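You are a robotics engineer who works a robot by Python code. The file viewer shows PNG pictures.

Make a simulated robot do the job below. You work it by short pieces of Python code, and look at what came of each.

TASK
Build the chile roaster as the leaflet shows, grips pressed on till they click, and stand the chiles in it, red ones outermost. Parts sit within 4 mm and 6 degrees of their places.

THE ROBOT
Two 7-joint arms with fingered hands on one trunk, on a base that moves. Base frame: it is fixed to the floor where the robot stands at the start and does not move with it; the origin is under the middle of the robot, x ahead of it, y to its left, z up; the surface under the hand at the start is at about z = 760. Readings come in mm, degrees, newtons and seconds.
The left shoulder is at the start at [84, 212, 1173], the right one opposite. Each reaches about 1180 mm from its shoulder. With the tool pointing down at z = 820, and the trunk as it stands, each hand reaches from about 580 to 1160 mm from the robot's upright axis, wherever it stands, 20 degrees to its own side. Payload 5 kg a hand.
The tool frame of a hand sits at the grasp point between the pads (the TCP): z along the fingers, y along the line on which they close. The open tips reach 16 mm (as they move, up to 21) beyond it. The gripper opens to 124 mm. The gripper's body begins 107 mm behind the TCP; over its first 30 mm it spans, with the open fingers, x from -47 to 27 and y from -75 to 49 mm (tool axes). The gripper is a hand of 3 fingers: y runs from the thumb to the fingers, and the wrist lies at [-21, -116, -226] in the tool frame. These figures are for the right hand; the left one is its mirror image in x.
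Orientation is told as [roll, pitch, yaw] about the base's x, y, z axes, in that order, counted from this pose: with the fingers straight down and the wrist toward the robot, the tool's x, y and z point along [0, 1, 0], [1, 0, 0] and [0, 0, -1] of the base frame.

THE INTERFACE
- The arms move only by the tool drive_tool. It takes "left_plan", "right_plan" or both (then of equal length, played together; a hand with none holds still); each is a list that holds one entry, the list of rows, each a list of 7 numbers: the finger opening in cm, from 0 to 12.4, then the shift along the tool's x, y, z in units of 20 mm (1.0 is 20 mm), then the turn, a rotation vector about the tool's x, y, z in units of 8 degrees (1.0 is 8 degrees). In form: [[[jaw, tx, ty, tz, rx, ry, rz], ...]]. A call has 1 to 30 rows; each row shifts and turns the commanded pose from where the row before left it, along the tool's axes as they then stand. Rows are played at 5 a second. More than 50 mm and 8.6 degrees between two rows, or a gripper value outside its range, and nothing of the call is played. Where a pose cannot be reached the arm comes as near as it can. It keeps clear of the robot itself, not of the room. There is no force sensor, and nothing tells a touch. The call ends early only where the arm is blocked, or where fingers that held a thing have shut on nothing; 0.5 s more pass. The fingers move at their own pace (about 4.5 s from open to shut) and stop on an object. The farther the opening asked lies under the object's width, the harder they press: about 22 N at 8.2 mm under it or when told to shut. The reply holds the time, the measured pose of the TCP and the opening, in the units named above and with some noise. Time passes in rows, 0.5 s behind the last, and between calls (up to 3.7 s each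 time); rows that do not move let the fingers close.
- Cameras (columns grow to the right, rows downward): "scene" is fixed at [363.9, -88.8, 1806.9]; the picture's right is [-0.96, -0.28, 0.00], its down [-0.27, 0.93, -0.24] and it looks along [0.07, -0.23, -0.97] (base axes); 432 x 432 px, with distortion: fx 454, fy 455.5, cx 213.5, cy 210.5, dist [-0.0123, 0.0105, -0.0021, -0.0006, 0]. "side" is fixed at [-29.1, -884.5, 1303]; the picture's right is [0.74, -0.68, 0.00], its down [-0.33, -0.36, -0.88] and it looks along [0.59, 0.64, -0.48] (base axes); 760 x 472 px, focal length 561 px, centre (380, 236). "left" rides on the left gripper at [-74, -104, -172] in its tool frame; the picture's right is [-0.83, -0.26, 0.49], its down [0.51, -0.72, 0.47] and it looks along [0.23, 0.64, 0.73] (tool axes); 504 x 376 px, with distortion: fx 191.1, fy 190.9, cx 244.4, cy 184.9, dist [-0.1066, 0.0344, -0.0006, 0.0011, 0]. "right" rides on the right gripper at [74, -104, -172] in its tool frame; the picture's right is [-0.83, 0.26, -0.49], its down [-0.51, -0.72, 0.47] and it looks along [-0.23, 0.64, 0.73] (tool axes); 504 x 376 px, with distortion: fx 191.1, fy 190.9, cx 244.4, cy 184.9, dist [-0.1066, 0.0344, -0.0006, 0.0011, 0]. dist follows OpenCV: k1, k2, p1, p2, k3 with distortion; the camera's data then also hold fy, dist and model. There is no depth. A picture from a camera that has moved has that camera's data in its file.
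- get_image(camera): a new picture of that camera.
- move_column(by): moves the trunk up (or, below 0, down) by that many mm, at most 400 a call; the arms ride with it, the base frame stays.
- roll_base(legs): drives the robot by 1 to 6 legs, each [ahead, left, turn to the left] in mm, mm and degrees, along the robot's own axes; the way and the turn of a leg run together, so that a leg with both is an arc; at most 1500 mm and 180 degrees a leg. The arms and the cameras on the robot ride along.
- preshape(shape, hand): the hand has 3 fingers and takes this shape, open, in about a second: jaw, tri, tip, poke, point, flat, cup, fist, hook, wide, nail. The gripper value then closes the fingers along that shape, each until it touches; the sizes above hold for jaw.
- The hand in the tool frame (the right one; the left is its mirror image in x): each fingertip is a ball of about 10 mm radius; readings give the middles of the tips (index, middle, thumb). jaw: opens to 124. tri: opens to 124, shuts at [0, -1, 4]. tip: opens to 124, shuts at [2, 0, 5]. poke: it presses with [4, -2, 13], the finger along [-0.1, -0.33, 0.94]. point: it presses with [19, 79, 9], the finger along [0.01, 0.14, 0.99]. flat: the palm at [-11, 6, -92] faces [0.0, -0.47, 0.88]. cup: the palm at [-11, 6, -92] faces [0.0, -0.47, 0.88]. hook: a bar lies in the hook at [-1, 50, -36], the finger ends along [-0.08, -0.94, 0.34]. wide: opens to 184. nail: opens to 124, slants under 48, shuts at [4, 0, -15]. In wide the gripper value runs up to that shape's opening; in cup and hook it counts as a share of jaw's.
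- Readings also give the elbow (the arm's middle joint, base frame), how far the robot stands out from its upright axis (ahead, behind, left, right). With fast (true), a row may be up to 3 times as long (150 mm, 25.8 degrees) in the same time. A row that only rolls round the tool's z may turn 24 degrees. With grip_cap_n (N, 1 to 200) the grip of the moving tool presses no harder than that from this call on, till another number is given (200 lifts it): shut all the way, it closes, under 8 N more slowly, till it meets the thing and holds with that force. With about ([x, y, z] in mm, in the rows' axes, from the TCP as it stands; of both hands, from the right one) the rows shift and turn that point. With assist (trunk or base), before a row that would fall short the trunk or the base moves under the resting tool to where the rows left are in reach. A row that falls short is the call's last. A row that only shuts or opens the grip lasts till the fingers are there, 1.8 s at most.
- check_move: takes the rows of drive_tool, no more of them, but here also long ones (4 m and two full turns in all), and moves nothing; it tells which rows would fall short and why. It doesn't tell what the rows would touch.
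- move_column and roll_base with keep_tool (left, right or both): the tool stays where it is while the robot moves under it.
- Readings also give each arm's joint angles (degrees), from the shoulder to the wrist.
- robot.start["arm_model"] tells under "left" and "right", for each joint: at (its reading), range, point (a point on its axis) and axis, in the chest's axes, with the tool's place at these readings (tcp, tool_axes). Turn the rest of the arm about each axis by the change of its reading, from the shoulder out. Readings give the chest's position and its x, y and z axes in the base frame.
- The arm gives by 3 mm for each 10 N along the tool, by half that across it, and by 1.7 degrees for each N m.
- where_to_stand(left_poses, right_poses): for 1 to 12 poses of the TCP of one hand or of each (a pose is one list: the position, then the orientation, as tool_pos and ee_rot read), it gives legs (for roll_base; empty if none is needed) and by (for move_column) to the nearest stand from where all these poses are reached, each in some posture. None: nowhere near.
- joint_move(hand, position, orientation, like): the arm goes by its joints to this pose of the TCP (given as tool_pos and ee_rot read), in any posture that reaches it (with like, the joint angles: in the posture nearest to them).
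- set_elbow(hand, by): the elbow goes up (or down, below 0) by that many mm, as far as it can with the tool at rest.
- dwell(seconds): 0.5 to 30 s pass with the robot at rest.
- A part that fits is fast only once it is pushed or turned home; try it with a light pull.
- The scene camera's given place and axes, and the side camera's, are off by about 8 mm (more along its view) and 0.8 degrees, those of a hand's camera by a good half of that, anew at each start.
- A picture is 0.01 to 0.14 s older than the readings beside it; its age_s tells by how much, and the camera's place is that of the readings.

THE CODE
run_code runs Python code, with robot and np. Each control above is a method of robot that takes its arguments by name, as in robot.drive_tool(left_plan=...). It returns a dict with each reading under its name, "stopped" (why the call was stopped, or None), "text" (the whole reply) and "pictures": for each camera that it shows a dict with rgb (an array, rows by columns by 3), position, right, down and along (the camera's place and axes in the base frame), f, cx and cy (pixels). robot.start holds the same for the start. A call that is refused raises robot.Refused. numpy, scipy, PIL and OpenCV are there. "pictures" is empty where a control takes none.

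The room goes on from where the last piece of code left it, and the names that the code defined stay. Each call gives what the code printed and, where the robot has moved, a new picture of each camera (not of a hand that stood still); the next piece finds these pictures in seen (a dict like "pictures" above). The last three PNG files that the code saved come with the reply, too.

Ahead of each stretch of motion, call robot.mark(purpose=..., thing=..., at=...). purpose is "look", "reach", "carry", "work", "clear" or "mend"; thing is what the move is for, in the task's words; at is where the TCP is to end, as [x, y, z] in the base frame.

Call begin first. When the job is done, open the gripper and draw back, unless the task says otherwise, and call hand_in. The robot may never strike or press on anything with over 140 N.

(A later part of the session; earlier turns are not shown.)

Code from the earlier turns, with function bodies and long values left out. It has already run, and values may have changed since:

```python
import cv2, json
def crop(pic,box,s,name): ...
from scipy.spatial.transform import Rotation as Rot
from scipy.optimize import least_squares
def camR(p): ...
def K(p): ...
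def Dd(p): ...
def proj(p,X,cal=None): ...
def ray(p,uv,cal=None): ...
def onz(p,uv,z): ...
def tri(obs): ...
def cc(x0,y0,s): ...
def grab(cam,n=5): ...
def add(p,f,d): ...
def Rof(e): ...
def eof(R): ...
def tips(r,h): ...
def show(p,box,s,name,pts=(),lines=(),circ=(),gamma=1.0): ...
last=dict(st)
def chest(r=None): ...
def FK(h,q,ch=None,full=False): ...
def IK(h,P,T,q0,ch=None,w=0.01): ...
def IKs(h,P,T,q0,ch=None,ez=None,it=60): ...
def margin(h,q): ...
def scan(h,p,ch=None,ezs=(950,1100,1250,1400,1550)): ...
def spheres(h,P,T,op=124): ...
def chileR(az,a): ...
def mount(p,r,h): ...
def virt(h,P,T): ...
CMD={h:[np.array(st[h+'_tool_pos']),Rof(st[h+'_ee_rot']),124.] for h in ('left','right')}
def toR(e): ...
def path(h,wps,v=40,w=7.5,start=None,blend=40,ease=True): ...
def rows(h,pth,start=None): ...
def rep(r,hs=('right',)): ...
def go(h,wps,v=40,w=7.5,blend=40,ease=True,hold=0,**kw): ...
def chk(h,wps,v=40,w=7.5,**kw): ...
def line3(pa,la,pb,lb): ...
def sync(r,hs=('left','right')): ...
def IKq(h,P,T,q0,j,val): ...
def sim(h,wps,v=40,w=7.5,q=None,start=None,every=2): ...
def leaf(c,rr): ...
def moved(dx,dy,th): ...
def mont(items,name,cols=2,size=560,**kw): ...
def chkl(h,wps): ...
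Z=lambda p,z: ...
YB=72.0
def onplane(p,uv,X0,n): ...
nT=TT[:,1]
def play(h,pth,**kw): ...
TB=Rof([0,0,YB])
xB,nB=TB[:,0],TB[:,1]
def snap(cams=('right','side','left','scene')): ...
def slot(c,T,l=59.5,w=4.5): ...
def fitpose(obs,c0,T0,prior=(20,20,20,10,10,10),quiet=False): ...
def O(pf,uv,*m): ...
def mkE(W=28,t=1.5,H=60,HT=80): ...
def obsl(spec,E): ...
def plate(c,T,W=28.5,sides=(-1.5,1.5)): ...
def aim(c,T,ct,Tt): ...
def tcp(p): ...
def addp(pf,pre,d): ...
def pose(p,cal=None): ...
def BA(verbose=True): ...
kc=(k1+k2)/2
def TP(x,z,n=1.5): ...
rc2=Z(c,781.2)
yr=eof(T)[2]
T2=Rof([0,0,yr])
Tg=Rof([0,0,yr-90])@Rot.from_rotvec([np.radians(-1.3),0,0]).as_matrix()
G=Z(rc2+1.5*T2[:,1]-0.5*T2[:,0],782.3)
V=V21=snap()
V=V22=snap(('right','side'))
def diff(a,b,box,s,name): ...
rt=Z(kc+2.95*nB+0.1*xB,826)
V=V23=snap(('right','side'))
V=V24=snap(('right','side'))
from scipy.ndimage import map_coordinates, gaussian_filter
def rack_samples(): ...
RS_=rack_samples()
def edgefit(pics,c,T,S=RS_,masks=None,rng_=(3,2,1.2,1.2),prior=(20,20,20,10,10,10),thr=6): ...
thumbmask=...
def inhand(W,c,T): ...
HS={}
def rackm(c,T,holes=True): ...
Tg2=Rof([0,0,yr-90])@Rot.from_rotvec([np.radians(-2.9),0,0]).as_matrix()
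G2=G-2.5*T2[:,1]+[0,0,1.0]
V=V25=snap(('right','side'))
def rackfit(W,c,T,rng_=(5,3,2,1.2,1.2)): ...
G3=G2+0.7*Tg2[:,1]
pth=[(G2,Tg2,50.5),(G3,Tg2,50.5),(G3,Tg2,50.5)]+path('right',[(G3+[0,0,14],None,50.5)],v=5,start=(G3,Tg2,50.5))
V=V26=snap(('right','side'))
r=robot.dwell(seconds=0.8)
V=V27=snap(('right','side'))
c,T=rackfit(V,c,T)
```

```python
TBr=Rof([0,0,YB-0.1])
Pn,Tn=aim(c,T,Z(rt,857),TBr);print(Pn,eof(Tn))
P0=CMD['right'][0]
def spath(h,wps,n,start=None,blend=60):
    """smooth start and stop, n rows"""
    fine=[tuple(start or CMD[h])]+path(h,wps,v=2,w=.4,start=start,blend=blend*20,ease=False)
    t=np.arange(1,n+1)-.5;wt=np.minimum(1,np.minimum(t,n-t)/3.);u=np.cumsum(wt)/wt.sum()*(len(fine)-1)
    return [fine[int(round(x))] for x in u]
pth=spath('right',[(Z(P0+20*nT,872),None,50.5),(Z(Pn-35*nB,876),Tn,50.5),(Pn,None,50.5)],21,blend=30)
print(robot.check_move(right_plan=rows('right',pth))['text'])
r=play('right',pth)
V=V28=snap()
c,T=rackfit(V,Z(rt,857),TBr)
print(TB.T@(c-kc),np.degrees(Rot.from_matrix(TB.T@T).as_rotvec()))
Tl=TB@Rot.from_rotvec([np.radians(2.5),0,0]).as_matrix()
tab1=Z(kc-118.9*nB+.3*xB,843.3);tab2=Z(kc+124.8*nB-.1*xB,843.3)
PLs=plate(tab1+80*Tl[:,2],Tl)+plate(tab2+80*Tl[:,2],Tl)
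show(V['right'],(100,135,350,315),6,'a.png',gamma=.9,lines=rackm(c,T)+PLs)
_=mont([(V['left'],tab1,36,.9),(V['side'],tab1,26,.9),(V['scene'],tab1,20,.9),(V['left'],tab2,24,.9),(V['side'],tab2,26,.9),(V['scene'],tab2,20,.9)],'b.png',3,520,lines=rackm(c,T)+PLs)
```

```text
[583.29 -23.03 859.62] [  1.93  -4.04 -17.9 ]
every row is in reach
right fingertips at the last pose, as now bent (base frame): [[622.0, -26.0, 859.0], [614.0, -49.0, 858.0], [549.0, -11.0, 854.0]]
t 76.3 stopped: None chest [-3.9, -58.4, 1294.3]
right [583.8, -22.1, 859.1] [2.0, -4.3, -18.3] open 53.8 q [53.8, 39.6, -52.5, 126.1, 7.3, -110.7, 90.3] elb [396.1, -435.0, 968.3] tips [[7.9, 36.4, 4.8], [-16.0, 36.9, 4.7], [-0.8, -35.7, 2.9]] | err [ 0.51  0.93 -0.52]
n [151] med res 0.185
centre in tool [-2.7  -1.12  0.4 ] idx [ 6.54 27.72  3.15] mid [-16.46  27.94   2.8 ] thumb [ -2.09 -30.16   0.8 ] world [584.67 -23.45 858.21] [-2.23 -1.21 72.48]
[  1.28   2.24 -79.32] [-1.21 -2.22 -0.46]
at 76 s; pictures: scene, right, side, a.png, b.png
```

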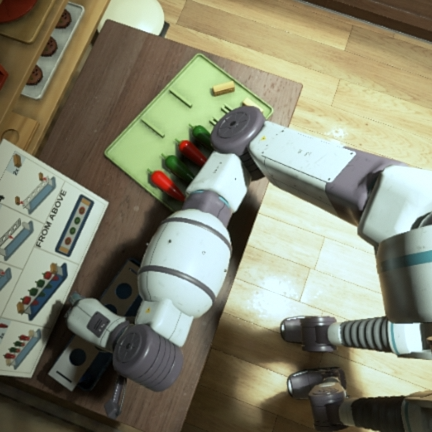

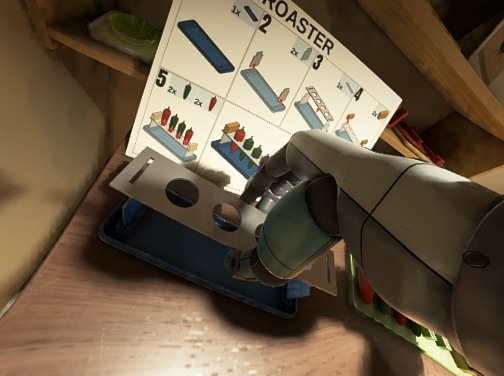

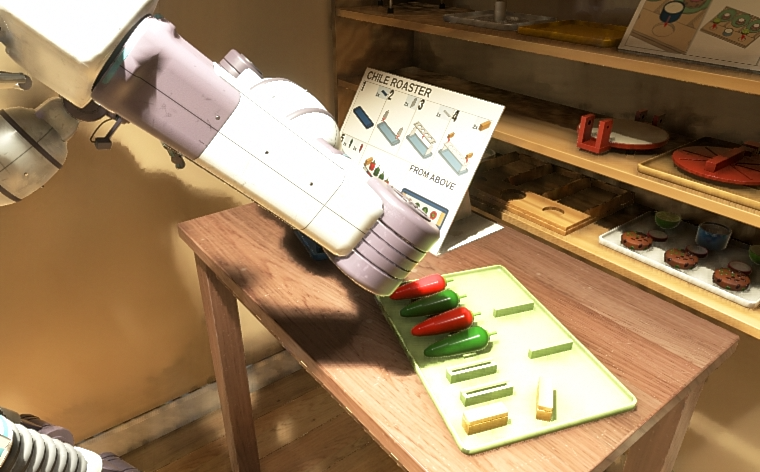

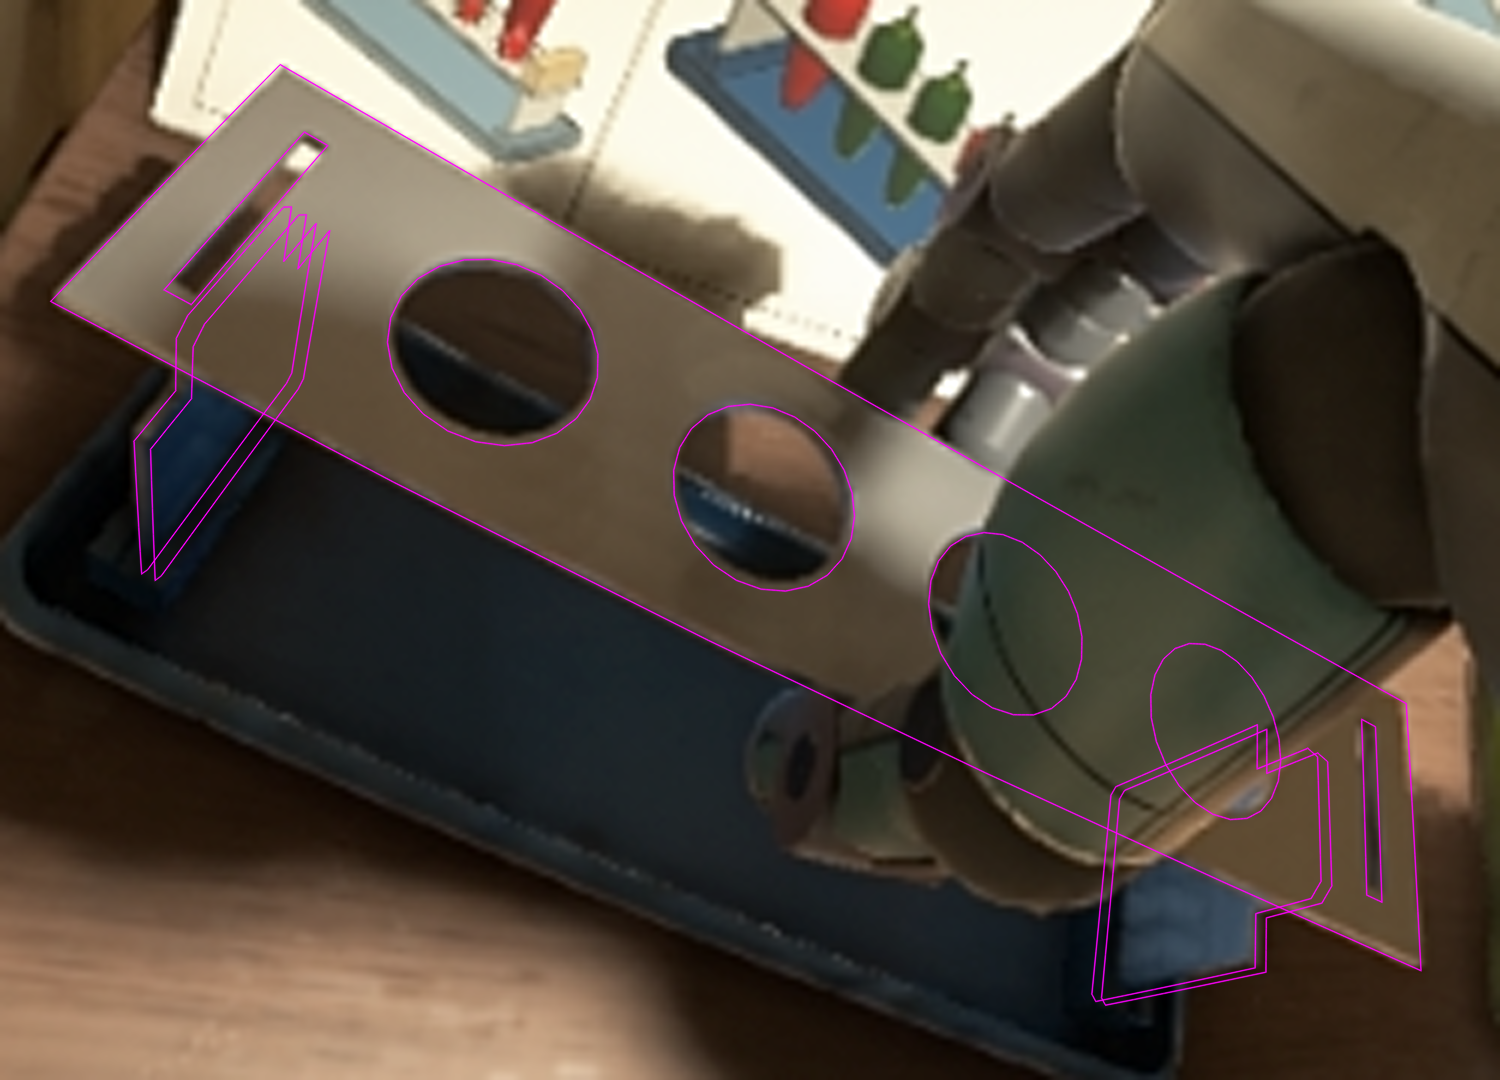

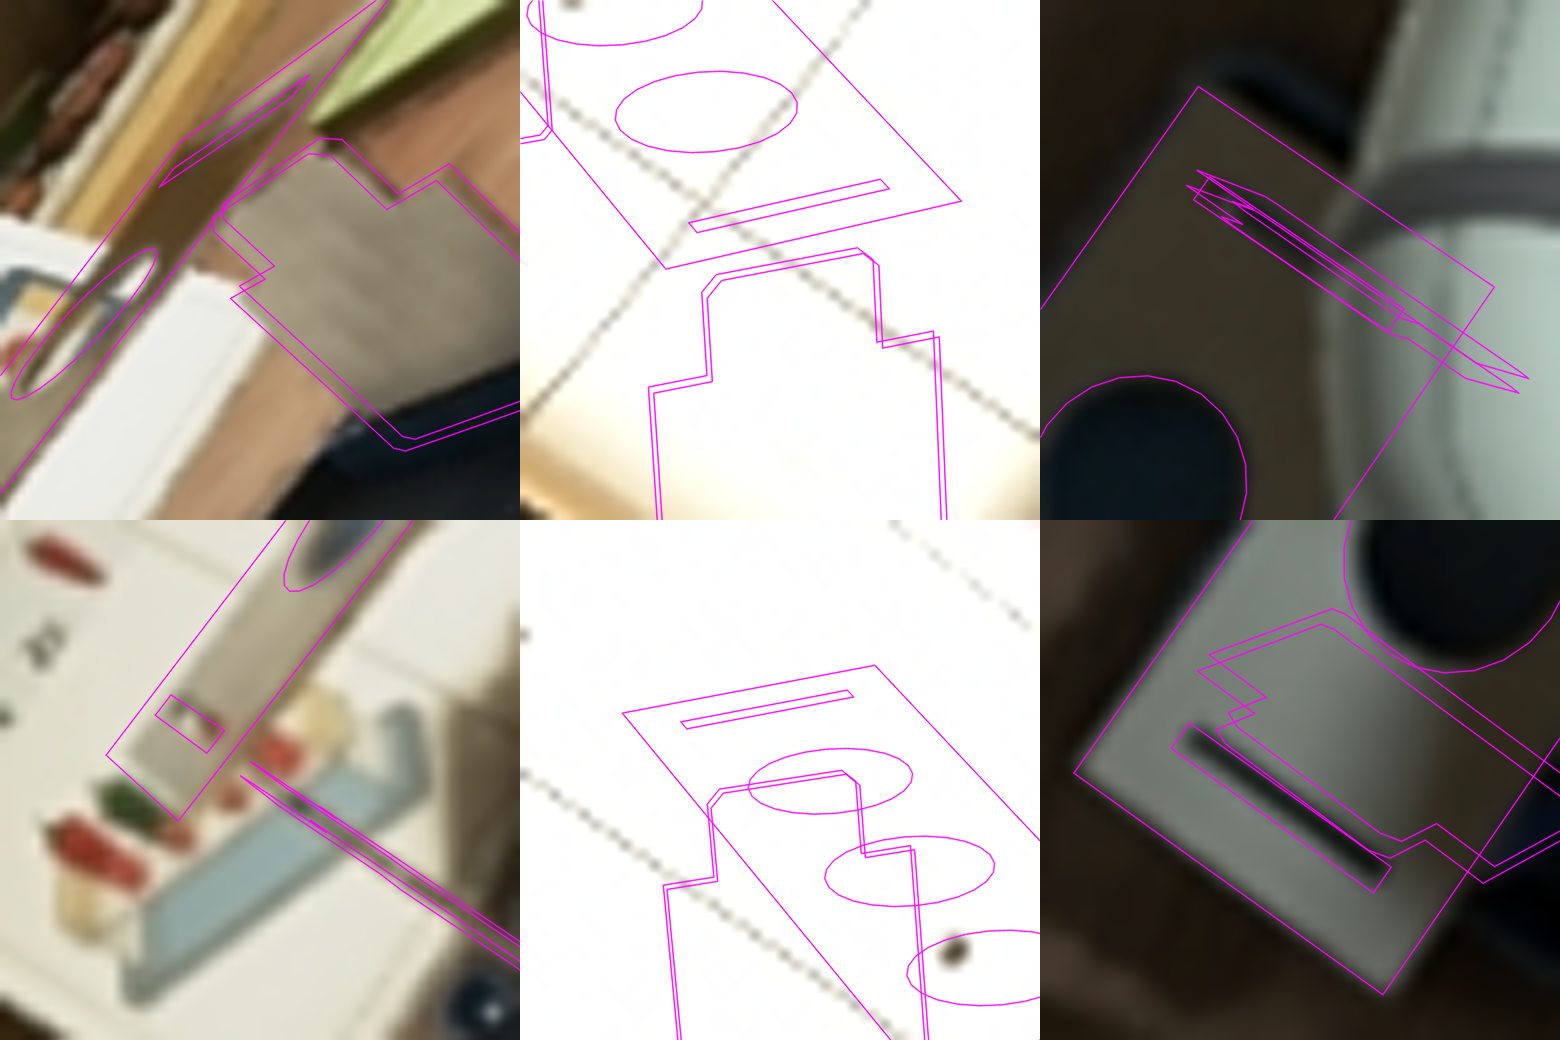

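```python
def visS(p,c,T):
    # keep only edges whose wall is hidden from the camera (clean silhouettes of the top face)
    X,D=RS_;cam=T.T@(pose(p)[0]-c);N=[]
    for x,d in zip(X,D):
        if abs(abs(x[0])-29)<.01: n=[np.sign(x[0]),0]
        elif abs(abs(x[1])-135)<.01: n=[0,np.sign(x[1])]
        elif x[1]>119: n=[0,np.sign(122-x[1])]
        else:
            s=min((-78,-26,26,78),key=lambda s:abs(s-x[1]));n=np.array([-x[0],s-x[1]])/17.4
        N.append((cam[:2]-x[:2])@np.array(n)/abs(cam[2]))
    ok=np.array(N)<.08;return X[ok],D[ok]
def rackfit(W,c,T,rng_=(3,2,1.2,1.2),pre=True):
    if pre: c,T=edgefit([W['right']],c,T,masks=[thumbmask],rng_=(5,3,2))
    c,T=edgefit([W['right']],c,T,S=visS(W['right'],c,T),masks=[thumbmask],rng_=rng_);P,R=tcp(W['right']);cc_=R.T@(c-P)
    print('centre in tool',cc_,'idx',R.T@(c+T@[-29,6.3-cc_[0],1.5]-P),'mid',R.T@(c+T@[-29,-16.7-cc_[0],1.5]-P),'thumb',R.T@(c+T@[29,-1.8-cc_[0],1.5]-P),'world',c,eof(T))
    return c,T
for W,cc0,TT0 in ((V22,*HS['22']),(V25,np.array([610.26,-541.3,780.39]),Rof([0,0,64.1])),(V27,np.array([609.49,-540.73,794.64]),Rof([1.13,1.93,63.62]))): rackfit(W,cc0,TT0)
c,T=rackfit(V,c,T);print(TB.T@(c-kc),np.degrees(Rot.from_matrix(TB.T@T).as_rotvec()))
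Fa=mont([(V['right'],tab2+12*xB,34,.7),(V['right'],tab1+12*xB,28,.7)],'a.png',2,780)
Fb=mont([(V['left'],tab2,20,.9),(V['left'],tab1+5*xB,36,.9)],'b.png',2,780)
_=mont([(V['right'],tab2+12*xB,34,.7),(V['right'],tab1+12*xB,28,.7),(V['left'],tab2,20,.9),(V['left'],tab1+5*xB,36,.9)],'c.png',2,700,lines=rackm(c,T)+PLs+slot(c+3*T[:,2],T,58,270))
```

```text
n [177] med res 0.215
n [97] med res 0.1
centre in tool [-3.49  0.17 -0.85] idx [ 6.59 29.02  1.44] mid [-16.41  29.26   1.39] thumb [ -2.1  -28.87  -0.12] world [ 608.15 -538.36  781.34] [ 0.18 -0.34 64.29]
n [175] med res 0.275
n [96] med res 0.115
centre in tool [-2.06  1.33  1.07] idx [ 6.74 30.06  4.3 ] mid [-16.26  30.43   4.13] thumb [ -2.26 -27.71   0.89] world [ 610.65 -541.76  780.57] [ 0.41  0.05 64.53]
n [163] med res 0.27
n [98] med res 0.29
centre in tool [-1.97  0.28  0.93] idx [ 5.92 29.25  4.16] mid [-17.06  29.03   3.35] thumb [ -1.53 -28.75   0.98] world [ 609.17 -541.08  795.12] [-0.06  1.57 63.09]
n [176] med res 0.21
n [92] med res 0.105
centre in tool [-2.43  0.74  0.86] idx [ 6.52 29.42  5.02] mid [-16.48  29.65   4.6 ] thumb [ -2.08 -28.28  -0.14] world [586.55 -23.77 857.91] [ 0.54 -1.02 72.51]
[ -0.61   2.52 -79.01] [-1.02  0.54 -0.51]
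at 76 s; pictures: a.png, b.png, c.png
```

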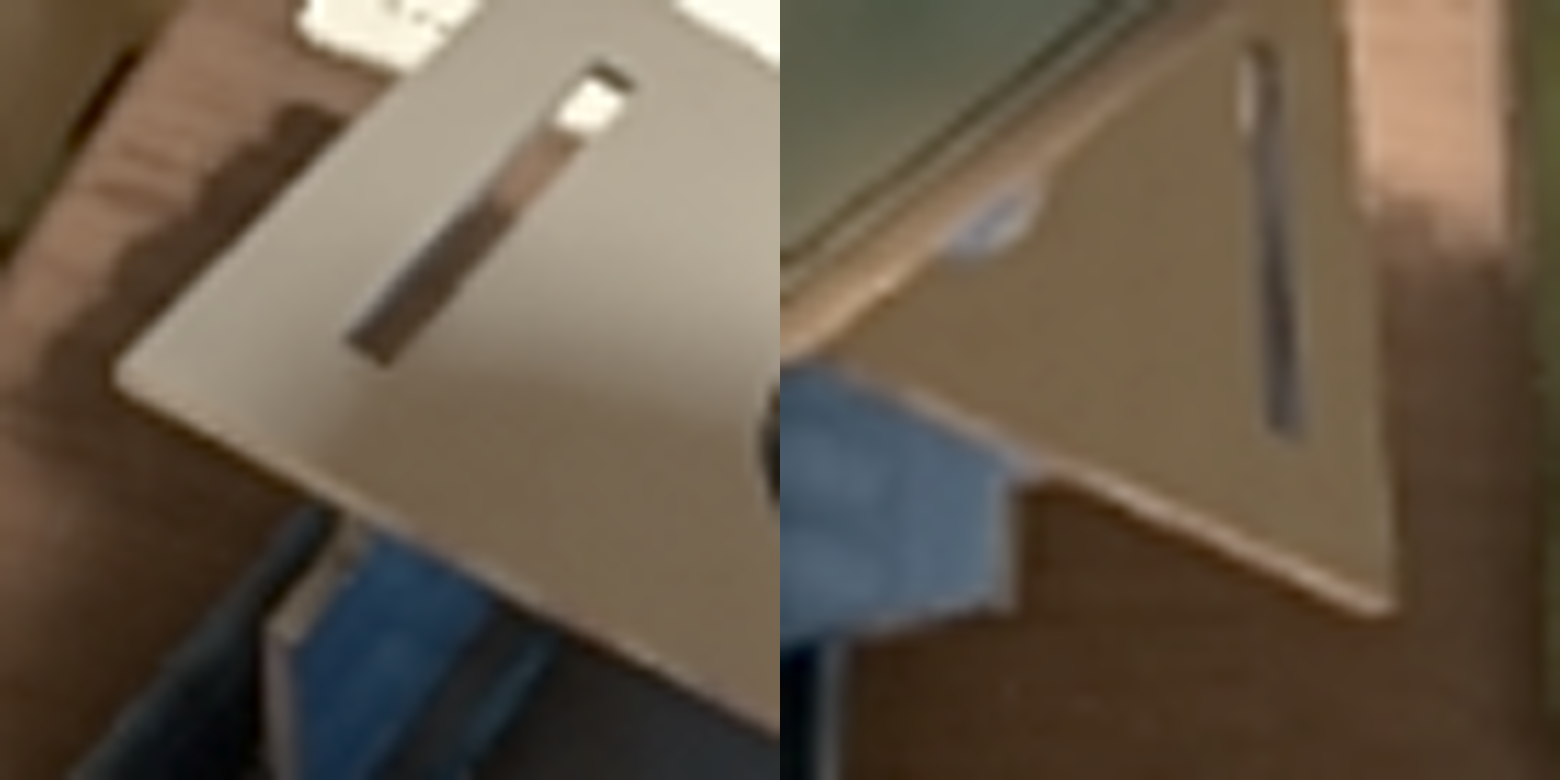

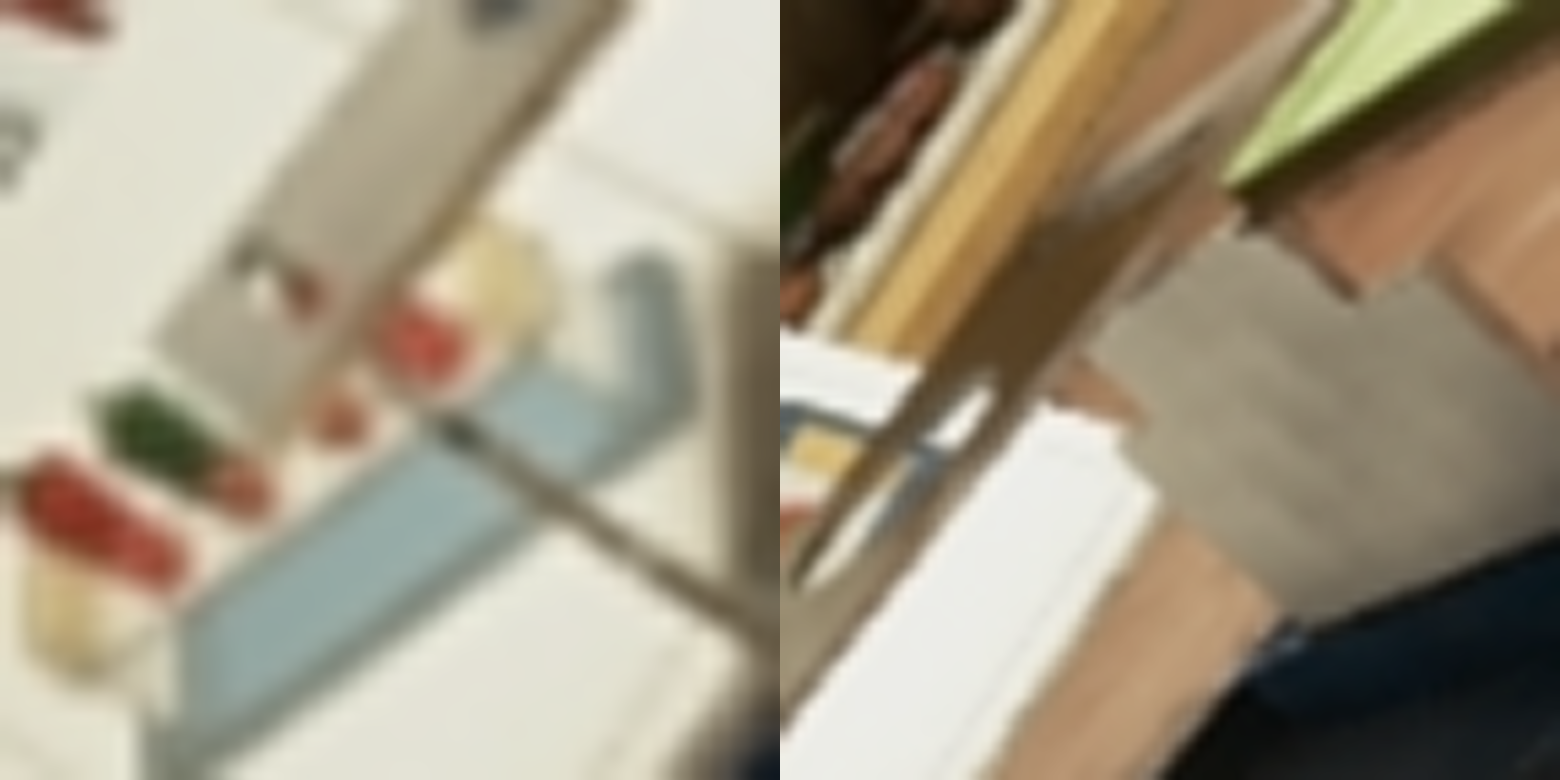

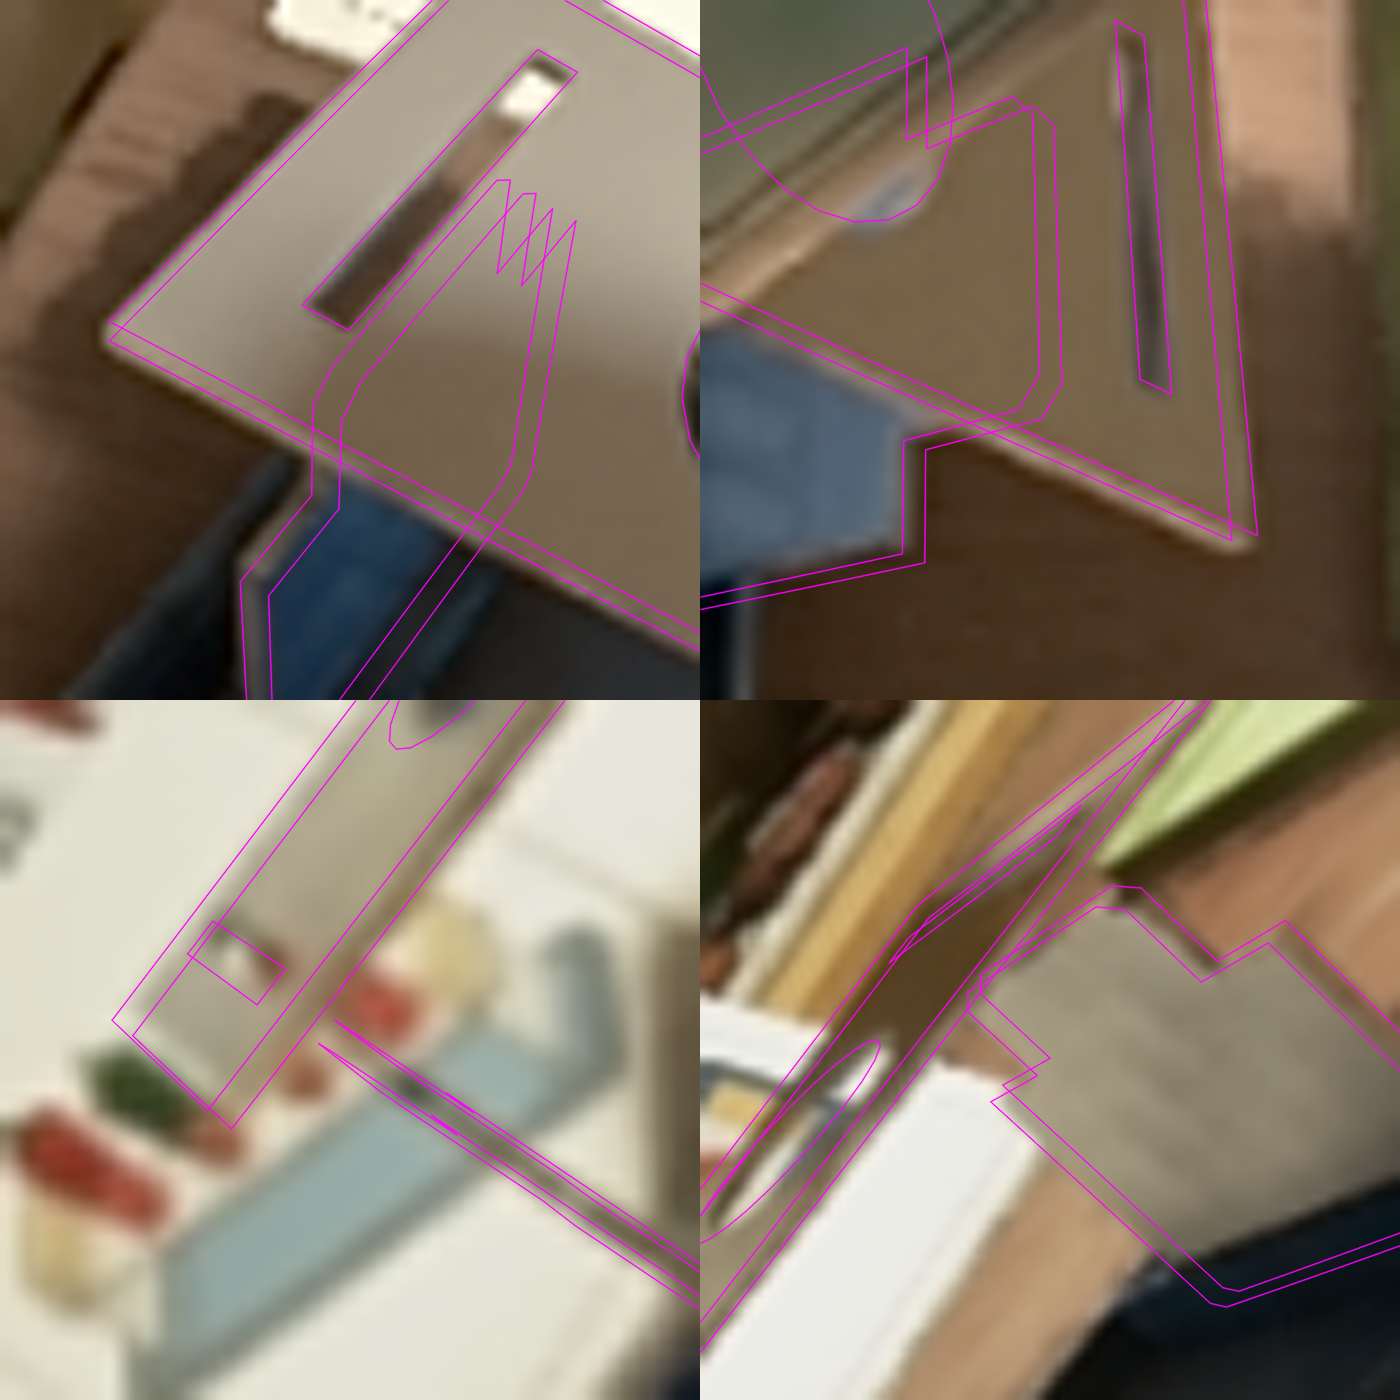

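```python
print(TB.T@(onz(Fa[0][0],Fa[0][1](283,634),823)-kc),TB.T@(onz(Fa[1][0],Fa[1][1](1008,606),823)-kc))
rt=Z(kc+3.4*nB+0.0*xB,826)
Pn,Tn=aim(c,T,Z(rt,849.5),TBr@Rot.from_rotvec(np.radians([.2,0,0])).as_matrix());print(Pn,eof(Tn))
r=go('right',[(Pn+[0,0,2.5],Tn,50.5),(Pn,None,50.5)],v=3)
V=V29=snap(('right','left','scene'))
c,T=rackfit(V,Z(rt,849.5),TBr,pre=False);print(TB.T@(c-kc),np.degrees(Rot.from_matrix(TB.T@T).as_rotvec()))
Fa=mont([(V['right'],tab2+12*xB,34,.7),(V['right'],tab1+12*xB,28,.7),(V['left'],tab2,20,.9),(V['left'],tab1+5*xB,36,.9)],'a.png',2,700)
_=mont([(V['right'],tab2+12*xB,34,.7),(V['right'],tab1+12*xB,28,.7),(V['left'],tab2,20,.9),(V['left'],tab1+5*xB,36,.9)],'c.png',2,700,lines=rackm(c,T)+PLs+slot(c+3*T[:,2],T,58,270))
```

```text
[ 26.51 125.2  -44.11] [  27.63 -118.88  -44.11]
[582.99 -21.93 851.19] [  0.71  -4.59 -18.41]
t 77.4 stopped: None chest [-4.0, -58.5, 1294.3]
right [583.8, -23.7, 852.7] [0.8, -4.8, -18.4] open 53.8 q [53.9, 39.1, -53.2, 125.2, 6.4, -111.1, 90.0] elb [390.3, -432.1, 966.4] tips [[7.9, 36.4, 4.8], [-16.0, 36.9, 4.7], [-0.8, -35.7, 2.9]] | err [ 0.81 -1.77  1.51]
n [96] med res 0.11
centre in tool [-2.43  0.69  0.93] idx [ 6.48 29.38  5.06] mid [-16.51  29.58   4.63] thumb [ -2.04 -28.34  -0.04] world [585.62 -24.07 850.35] [ 0.23  0.21 72.27]
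[  0.19   1.94 -71.46] [ 0.21  0.23 -0.27]
at 77 s; pictures: scene, right, side, a.png, c.png
```

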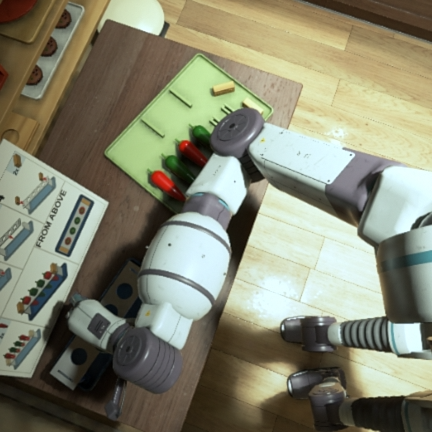

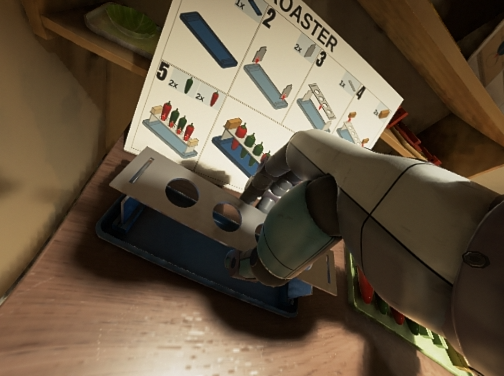

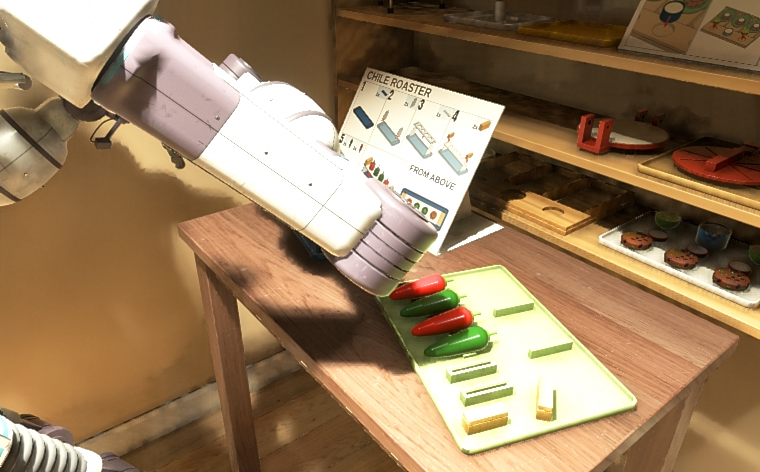

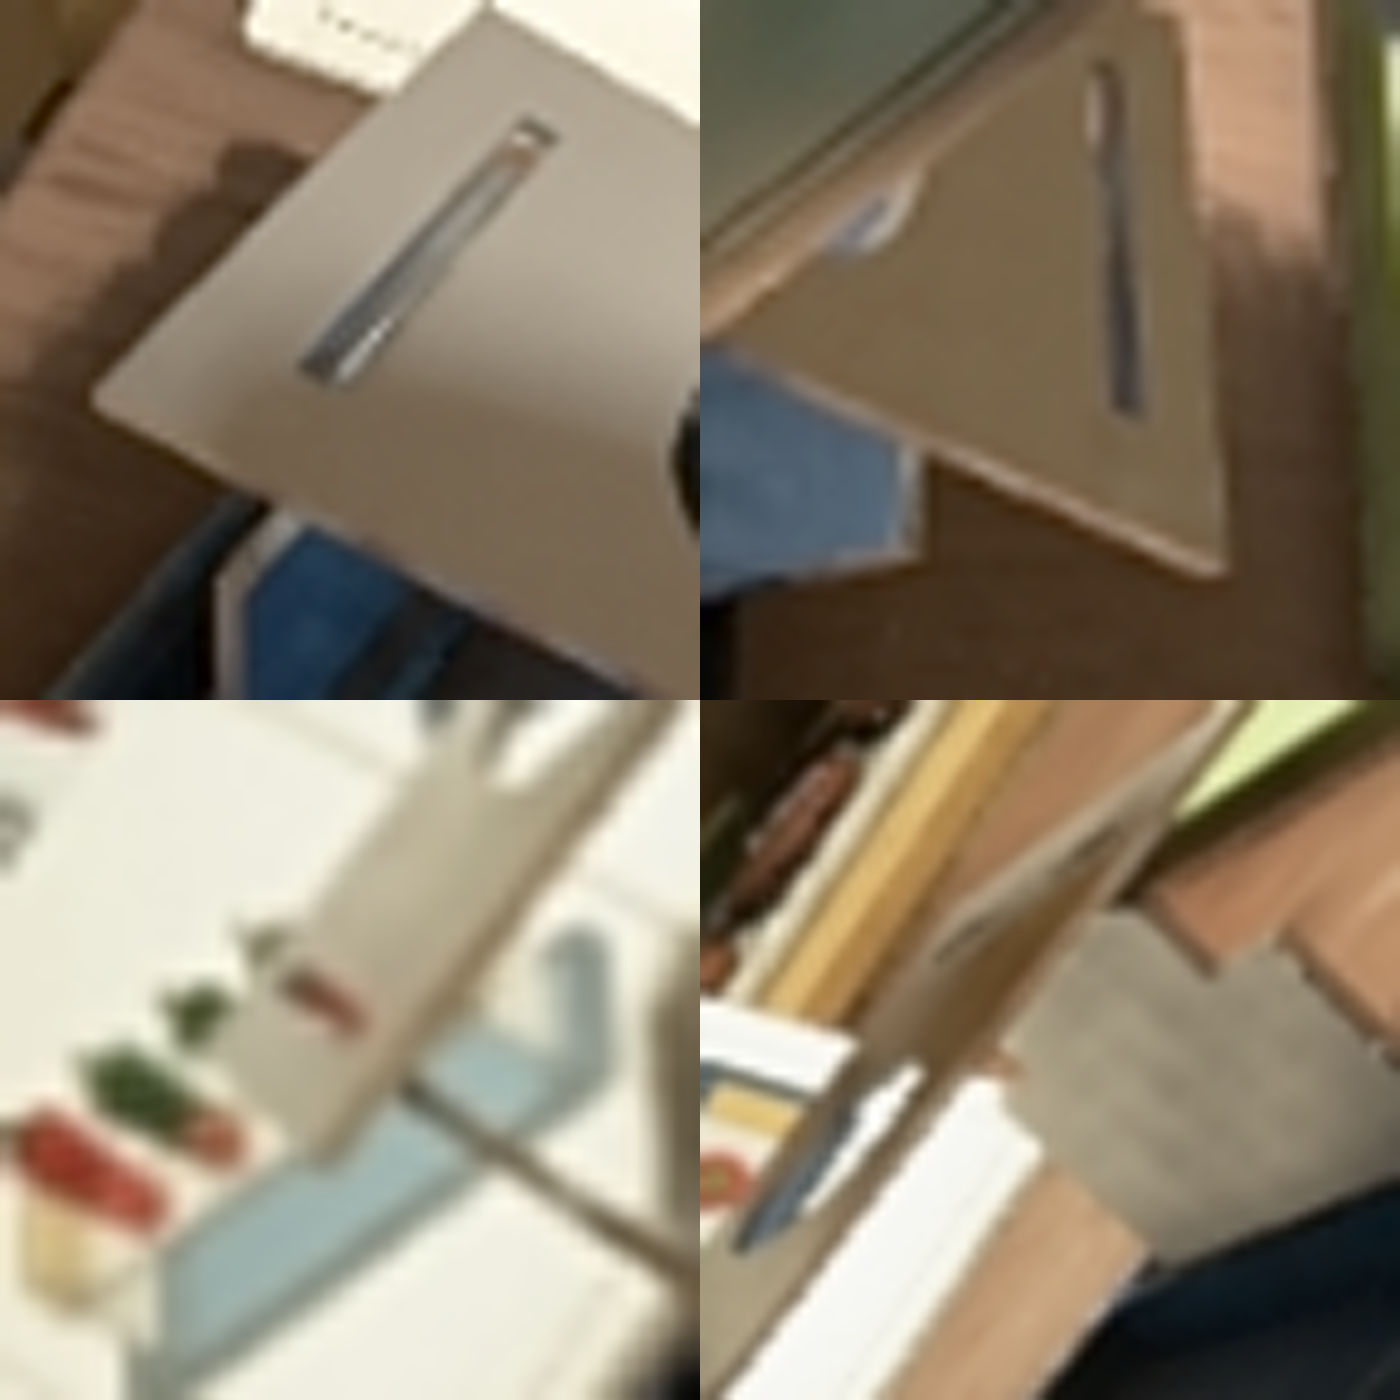

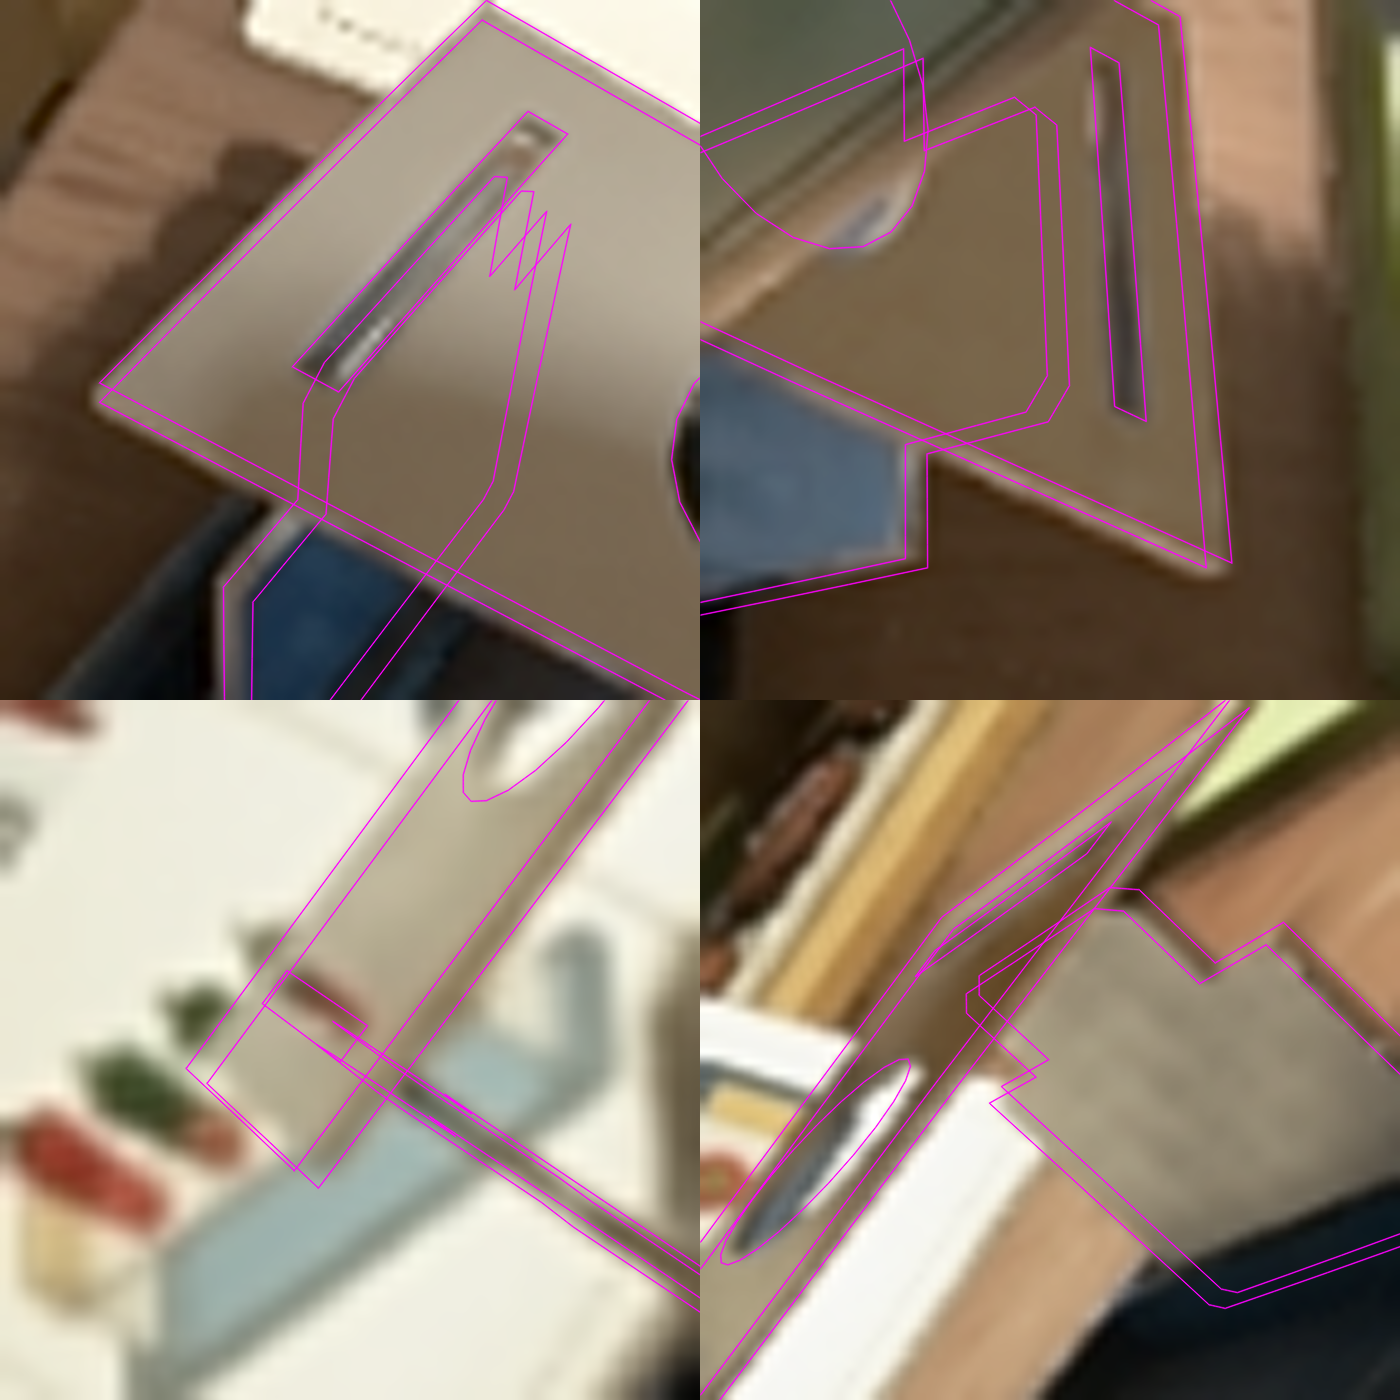

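```python
Pn=CMD['right'][0]+1.4*nB-0.4*xB+[0,0,-3]
r=go('right',[(Pn,None,50.5)],v=2)
V=V30=snap(('right','left','scene'))
c,T=rackfit(V,c+1.4*nB+[0,0,-3],T,pre=False);print(TB.T@(c-kc),np.degrees(Rot.from_matrix(TB.T@T).as_rotvec()))
def ends(V,c,T):
    it=[(V['right'],tab2+12*xB,34,.7),(V['right'],tab1+12*xB,28,.7),(V['left'],tab2,20,.9),(V['left'],tab1+5*xB,36,.9)]
    mont(it,'c.png',2,600,lines=rackm(c,T)+PLs+slot(c+3*T[:,2],T,58,270));return mont(it,'a.png',2,600)
Fa=ends(V,c,T)
```

```text
t 78.1 stopped: None chest [-3.9, -58.4, 1294.3]
right [584.2, -21.4, 849.8] [0.9, -4.8, -18.4] open 53.8 q [53.8, 38.8, -53.4, 124.8, 6.1, -110.9, 90.1] elb [393.6, -431.5, 961.5] tips [[7.9, 36.4, 4.8], [-16.0, 36.9, 4.7], [-0.8, -35.7, 2.9]] | err [ 0.4  -0.68  1.61]
n [95] med res 0.115
centre in tool [-2.4   0.68  0.94] idx [ 6.5  29.36  5.02] mid [-16.49  29.58   4.63] thumb [ -2.06 -28.35   0.01] world [586.78 -21.75 848.41] [ 0.06  0.01 72.32]
[ -0.19   4.51 -69.52] [ 0.01  0.06 -0.32]
at 78 s; pictures: scene, side, c.png, a.png
```

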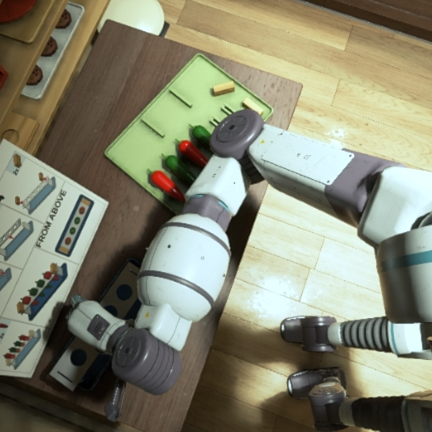

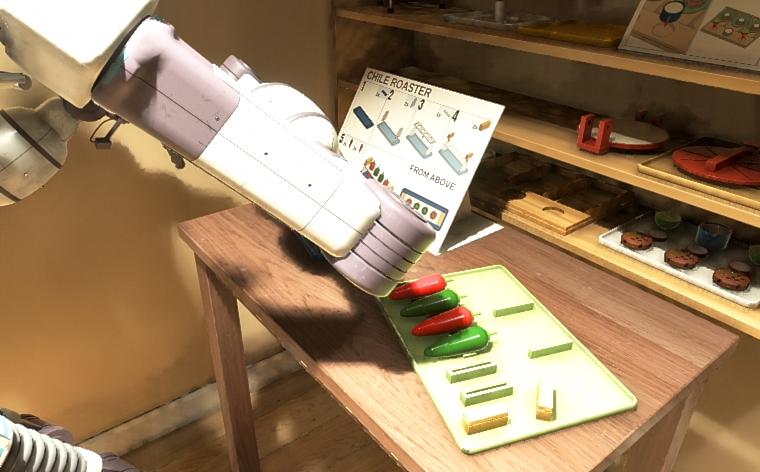

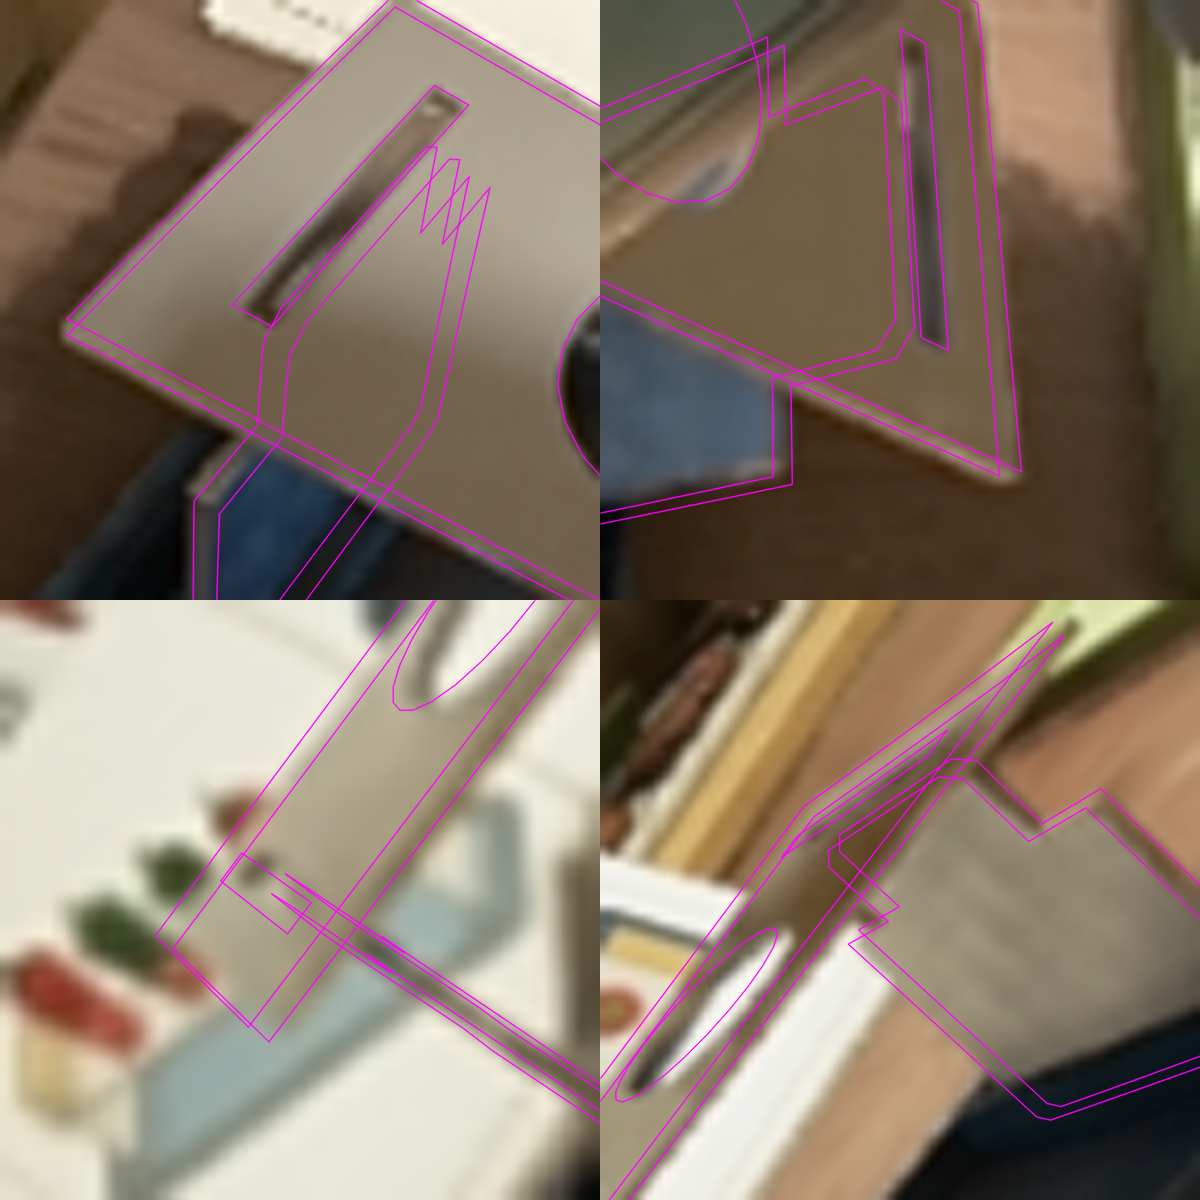

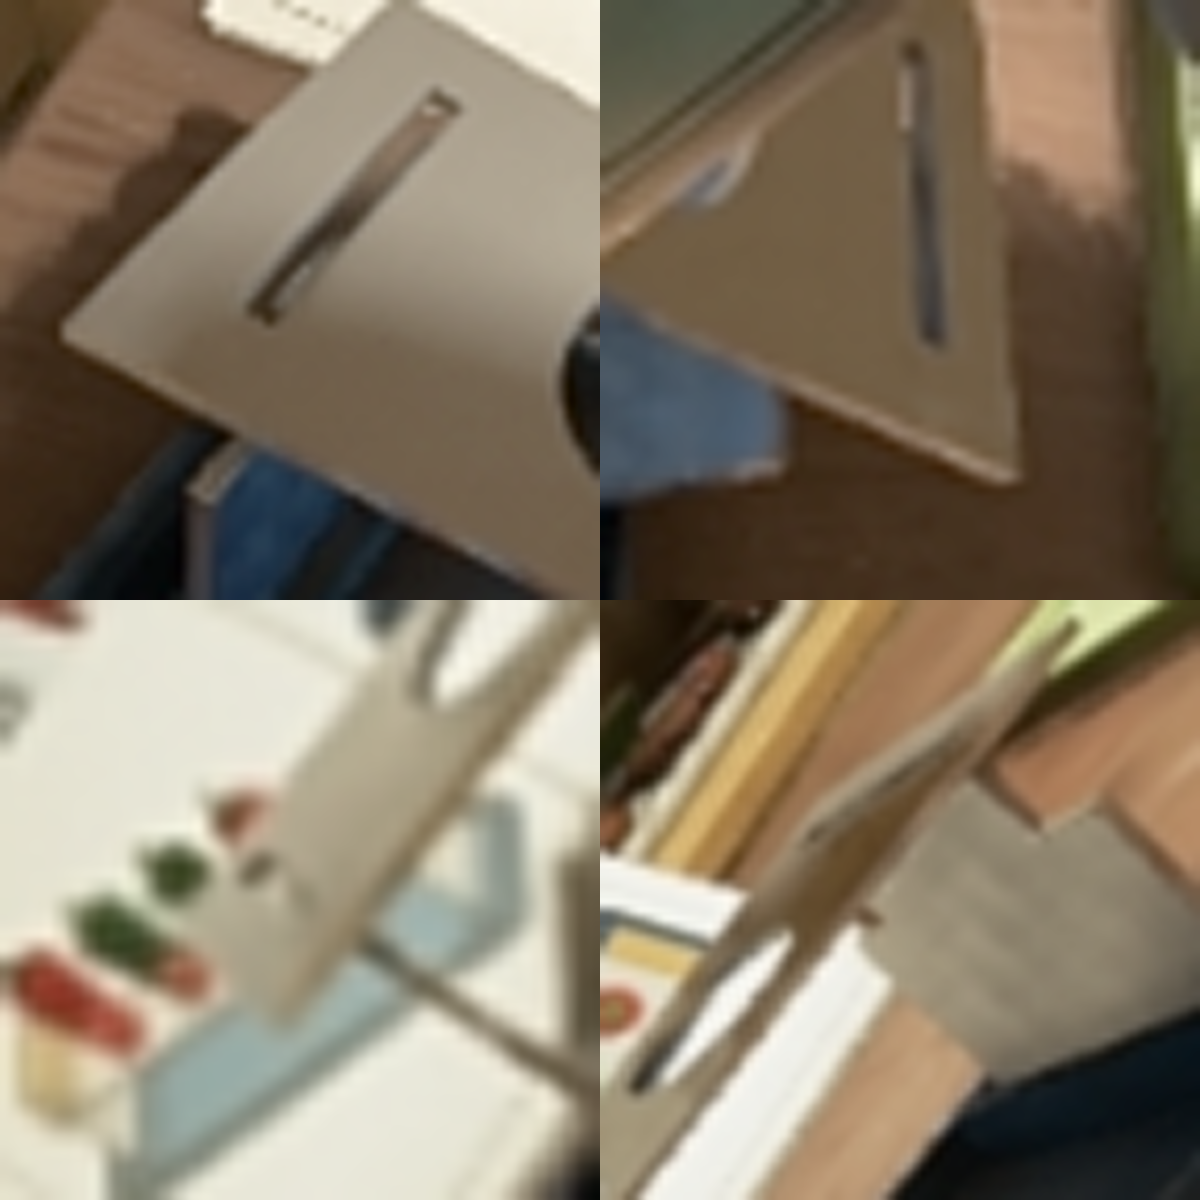

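```python
Pn=CMD['right'][0]-0.4*nB-0.3*xB
r=go('right',[(Pn+[0,0,-1],None,50.5),(Pn+[0,0,-8],None,50.5)],v=1.7)
V=V31=snap(('right','left','scene'))
c,T=rackfit(V,c+[0,0,-8],T);print(TB.T@(c-kc),np.degrees(Rot.from_matrix(TB.T@T).as_rotvec()))
Fa=ends(V,c,T)
```

```text
t 79.5 stopped: None chest [-4.0, -58.4, 1294.3]
right [584.4, -21.2, 842.8] [0.9, -4.8, -18.4] open 53.8 q [53.2, 38.9, -53.6, 124.4, 5.6, -110.1, 90.3] elb [392.8, -433.3, 961.5] tips [[7.9, 36.4, 4.8], [-15.7, 37.9, 5.0], [-0.8, -35.7, 2.9]] | err [ 0.44 -0.    2.61]
n [178] med res 0.285
n [95] med res 0.11
centre in tool [-2.53  0.69  0.79] idx [ 6.59 29.39  4.58] mid [-16.41  29.58   4.93] thumb [ -2.05 -28.34  -0.15] world [585.35 -22.78 839.55] [ 0.07 -1.94 72.19]
[  0.84   3.08 -60.66] [-1.94  0.08 -0.19]
at 79 s; pictures: scene, right, side, c.png, a.png
```

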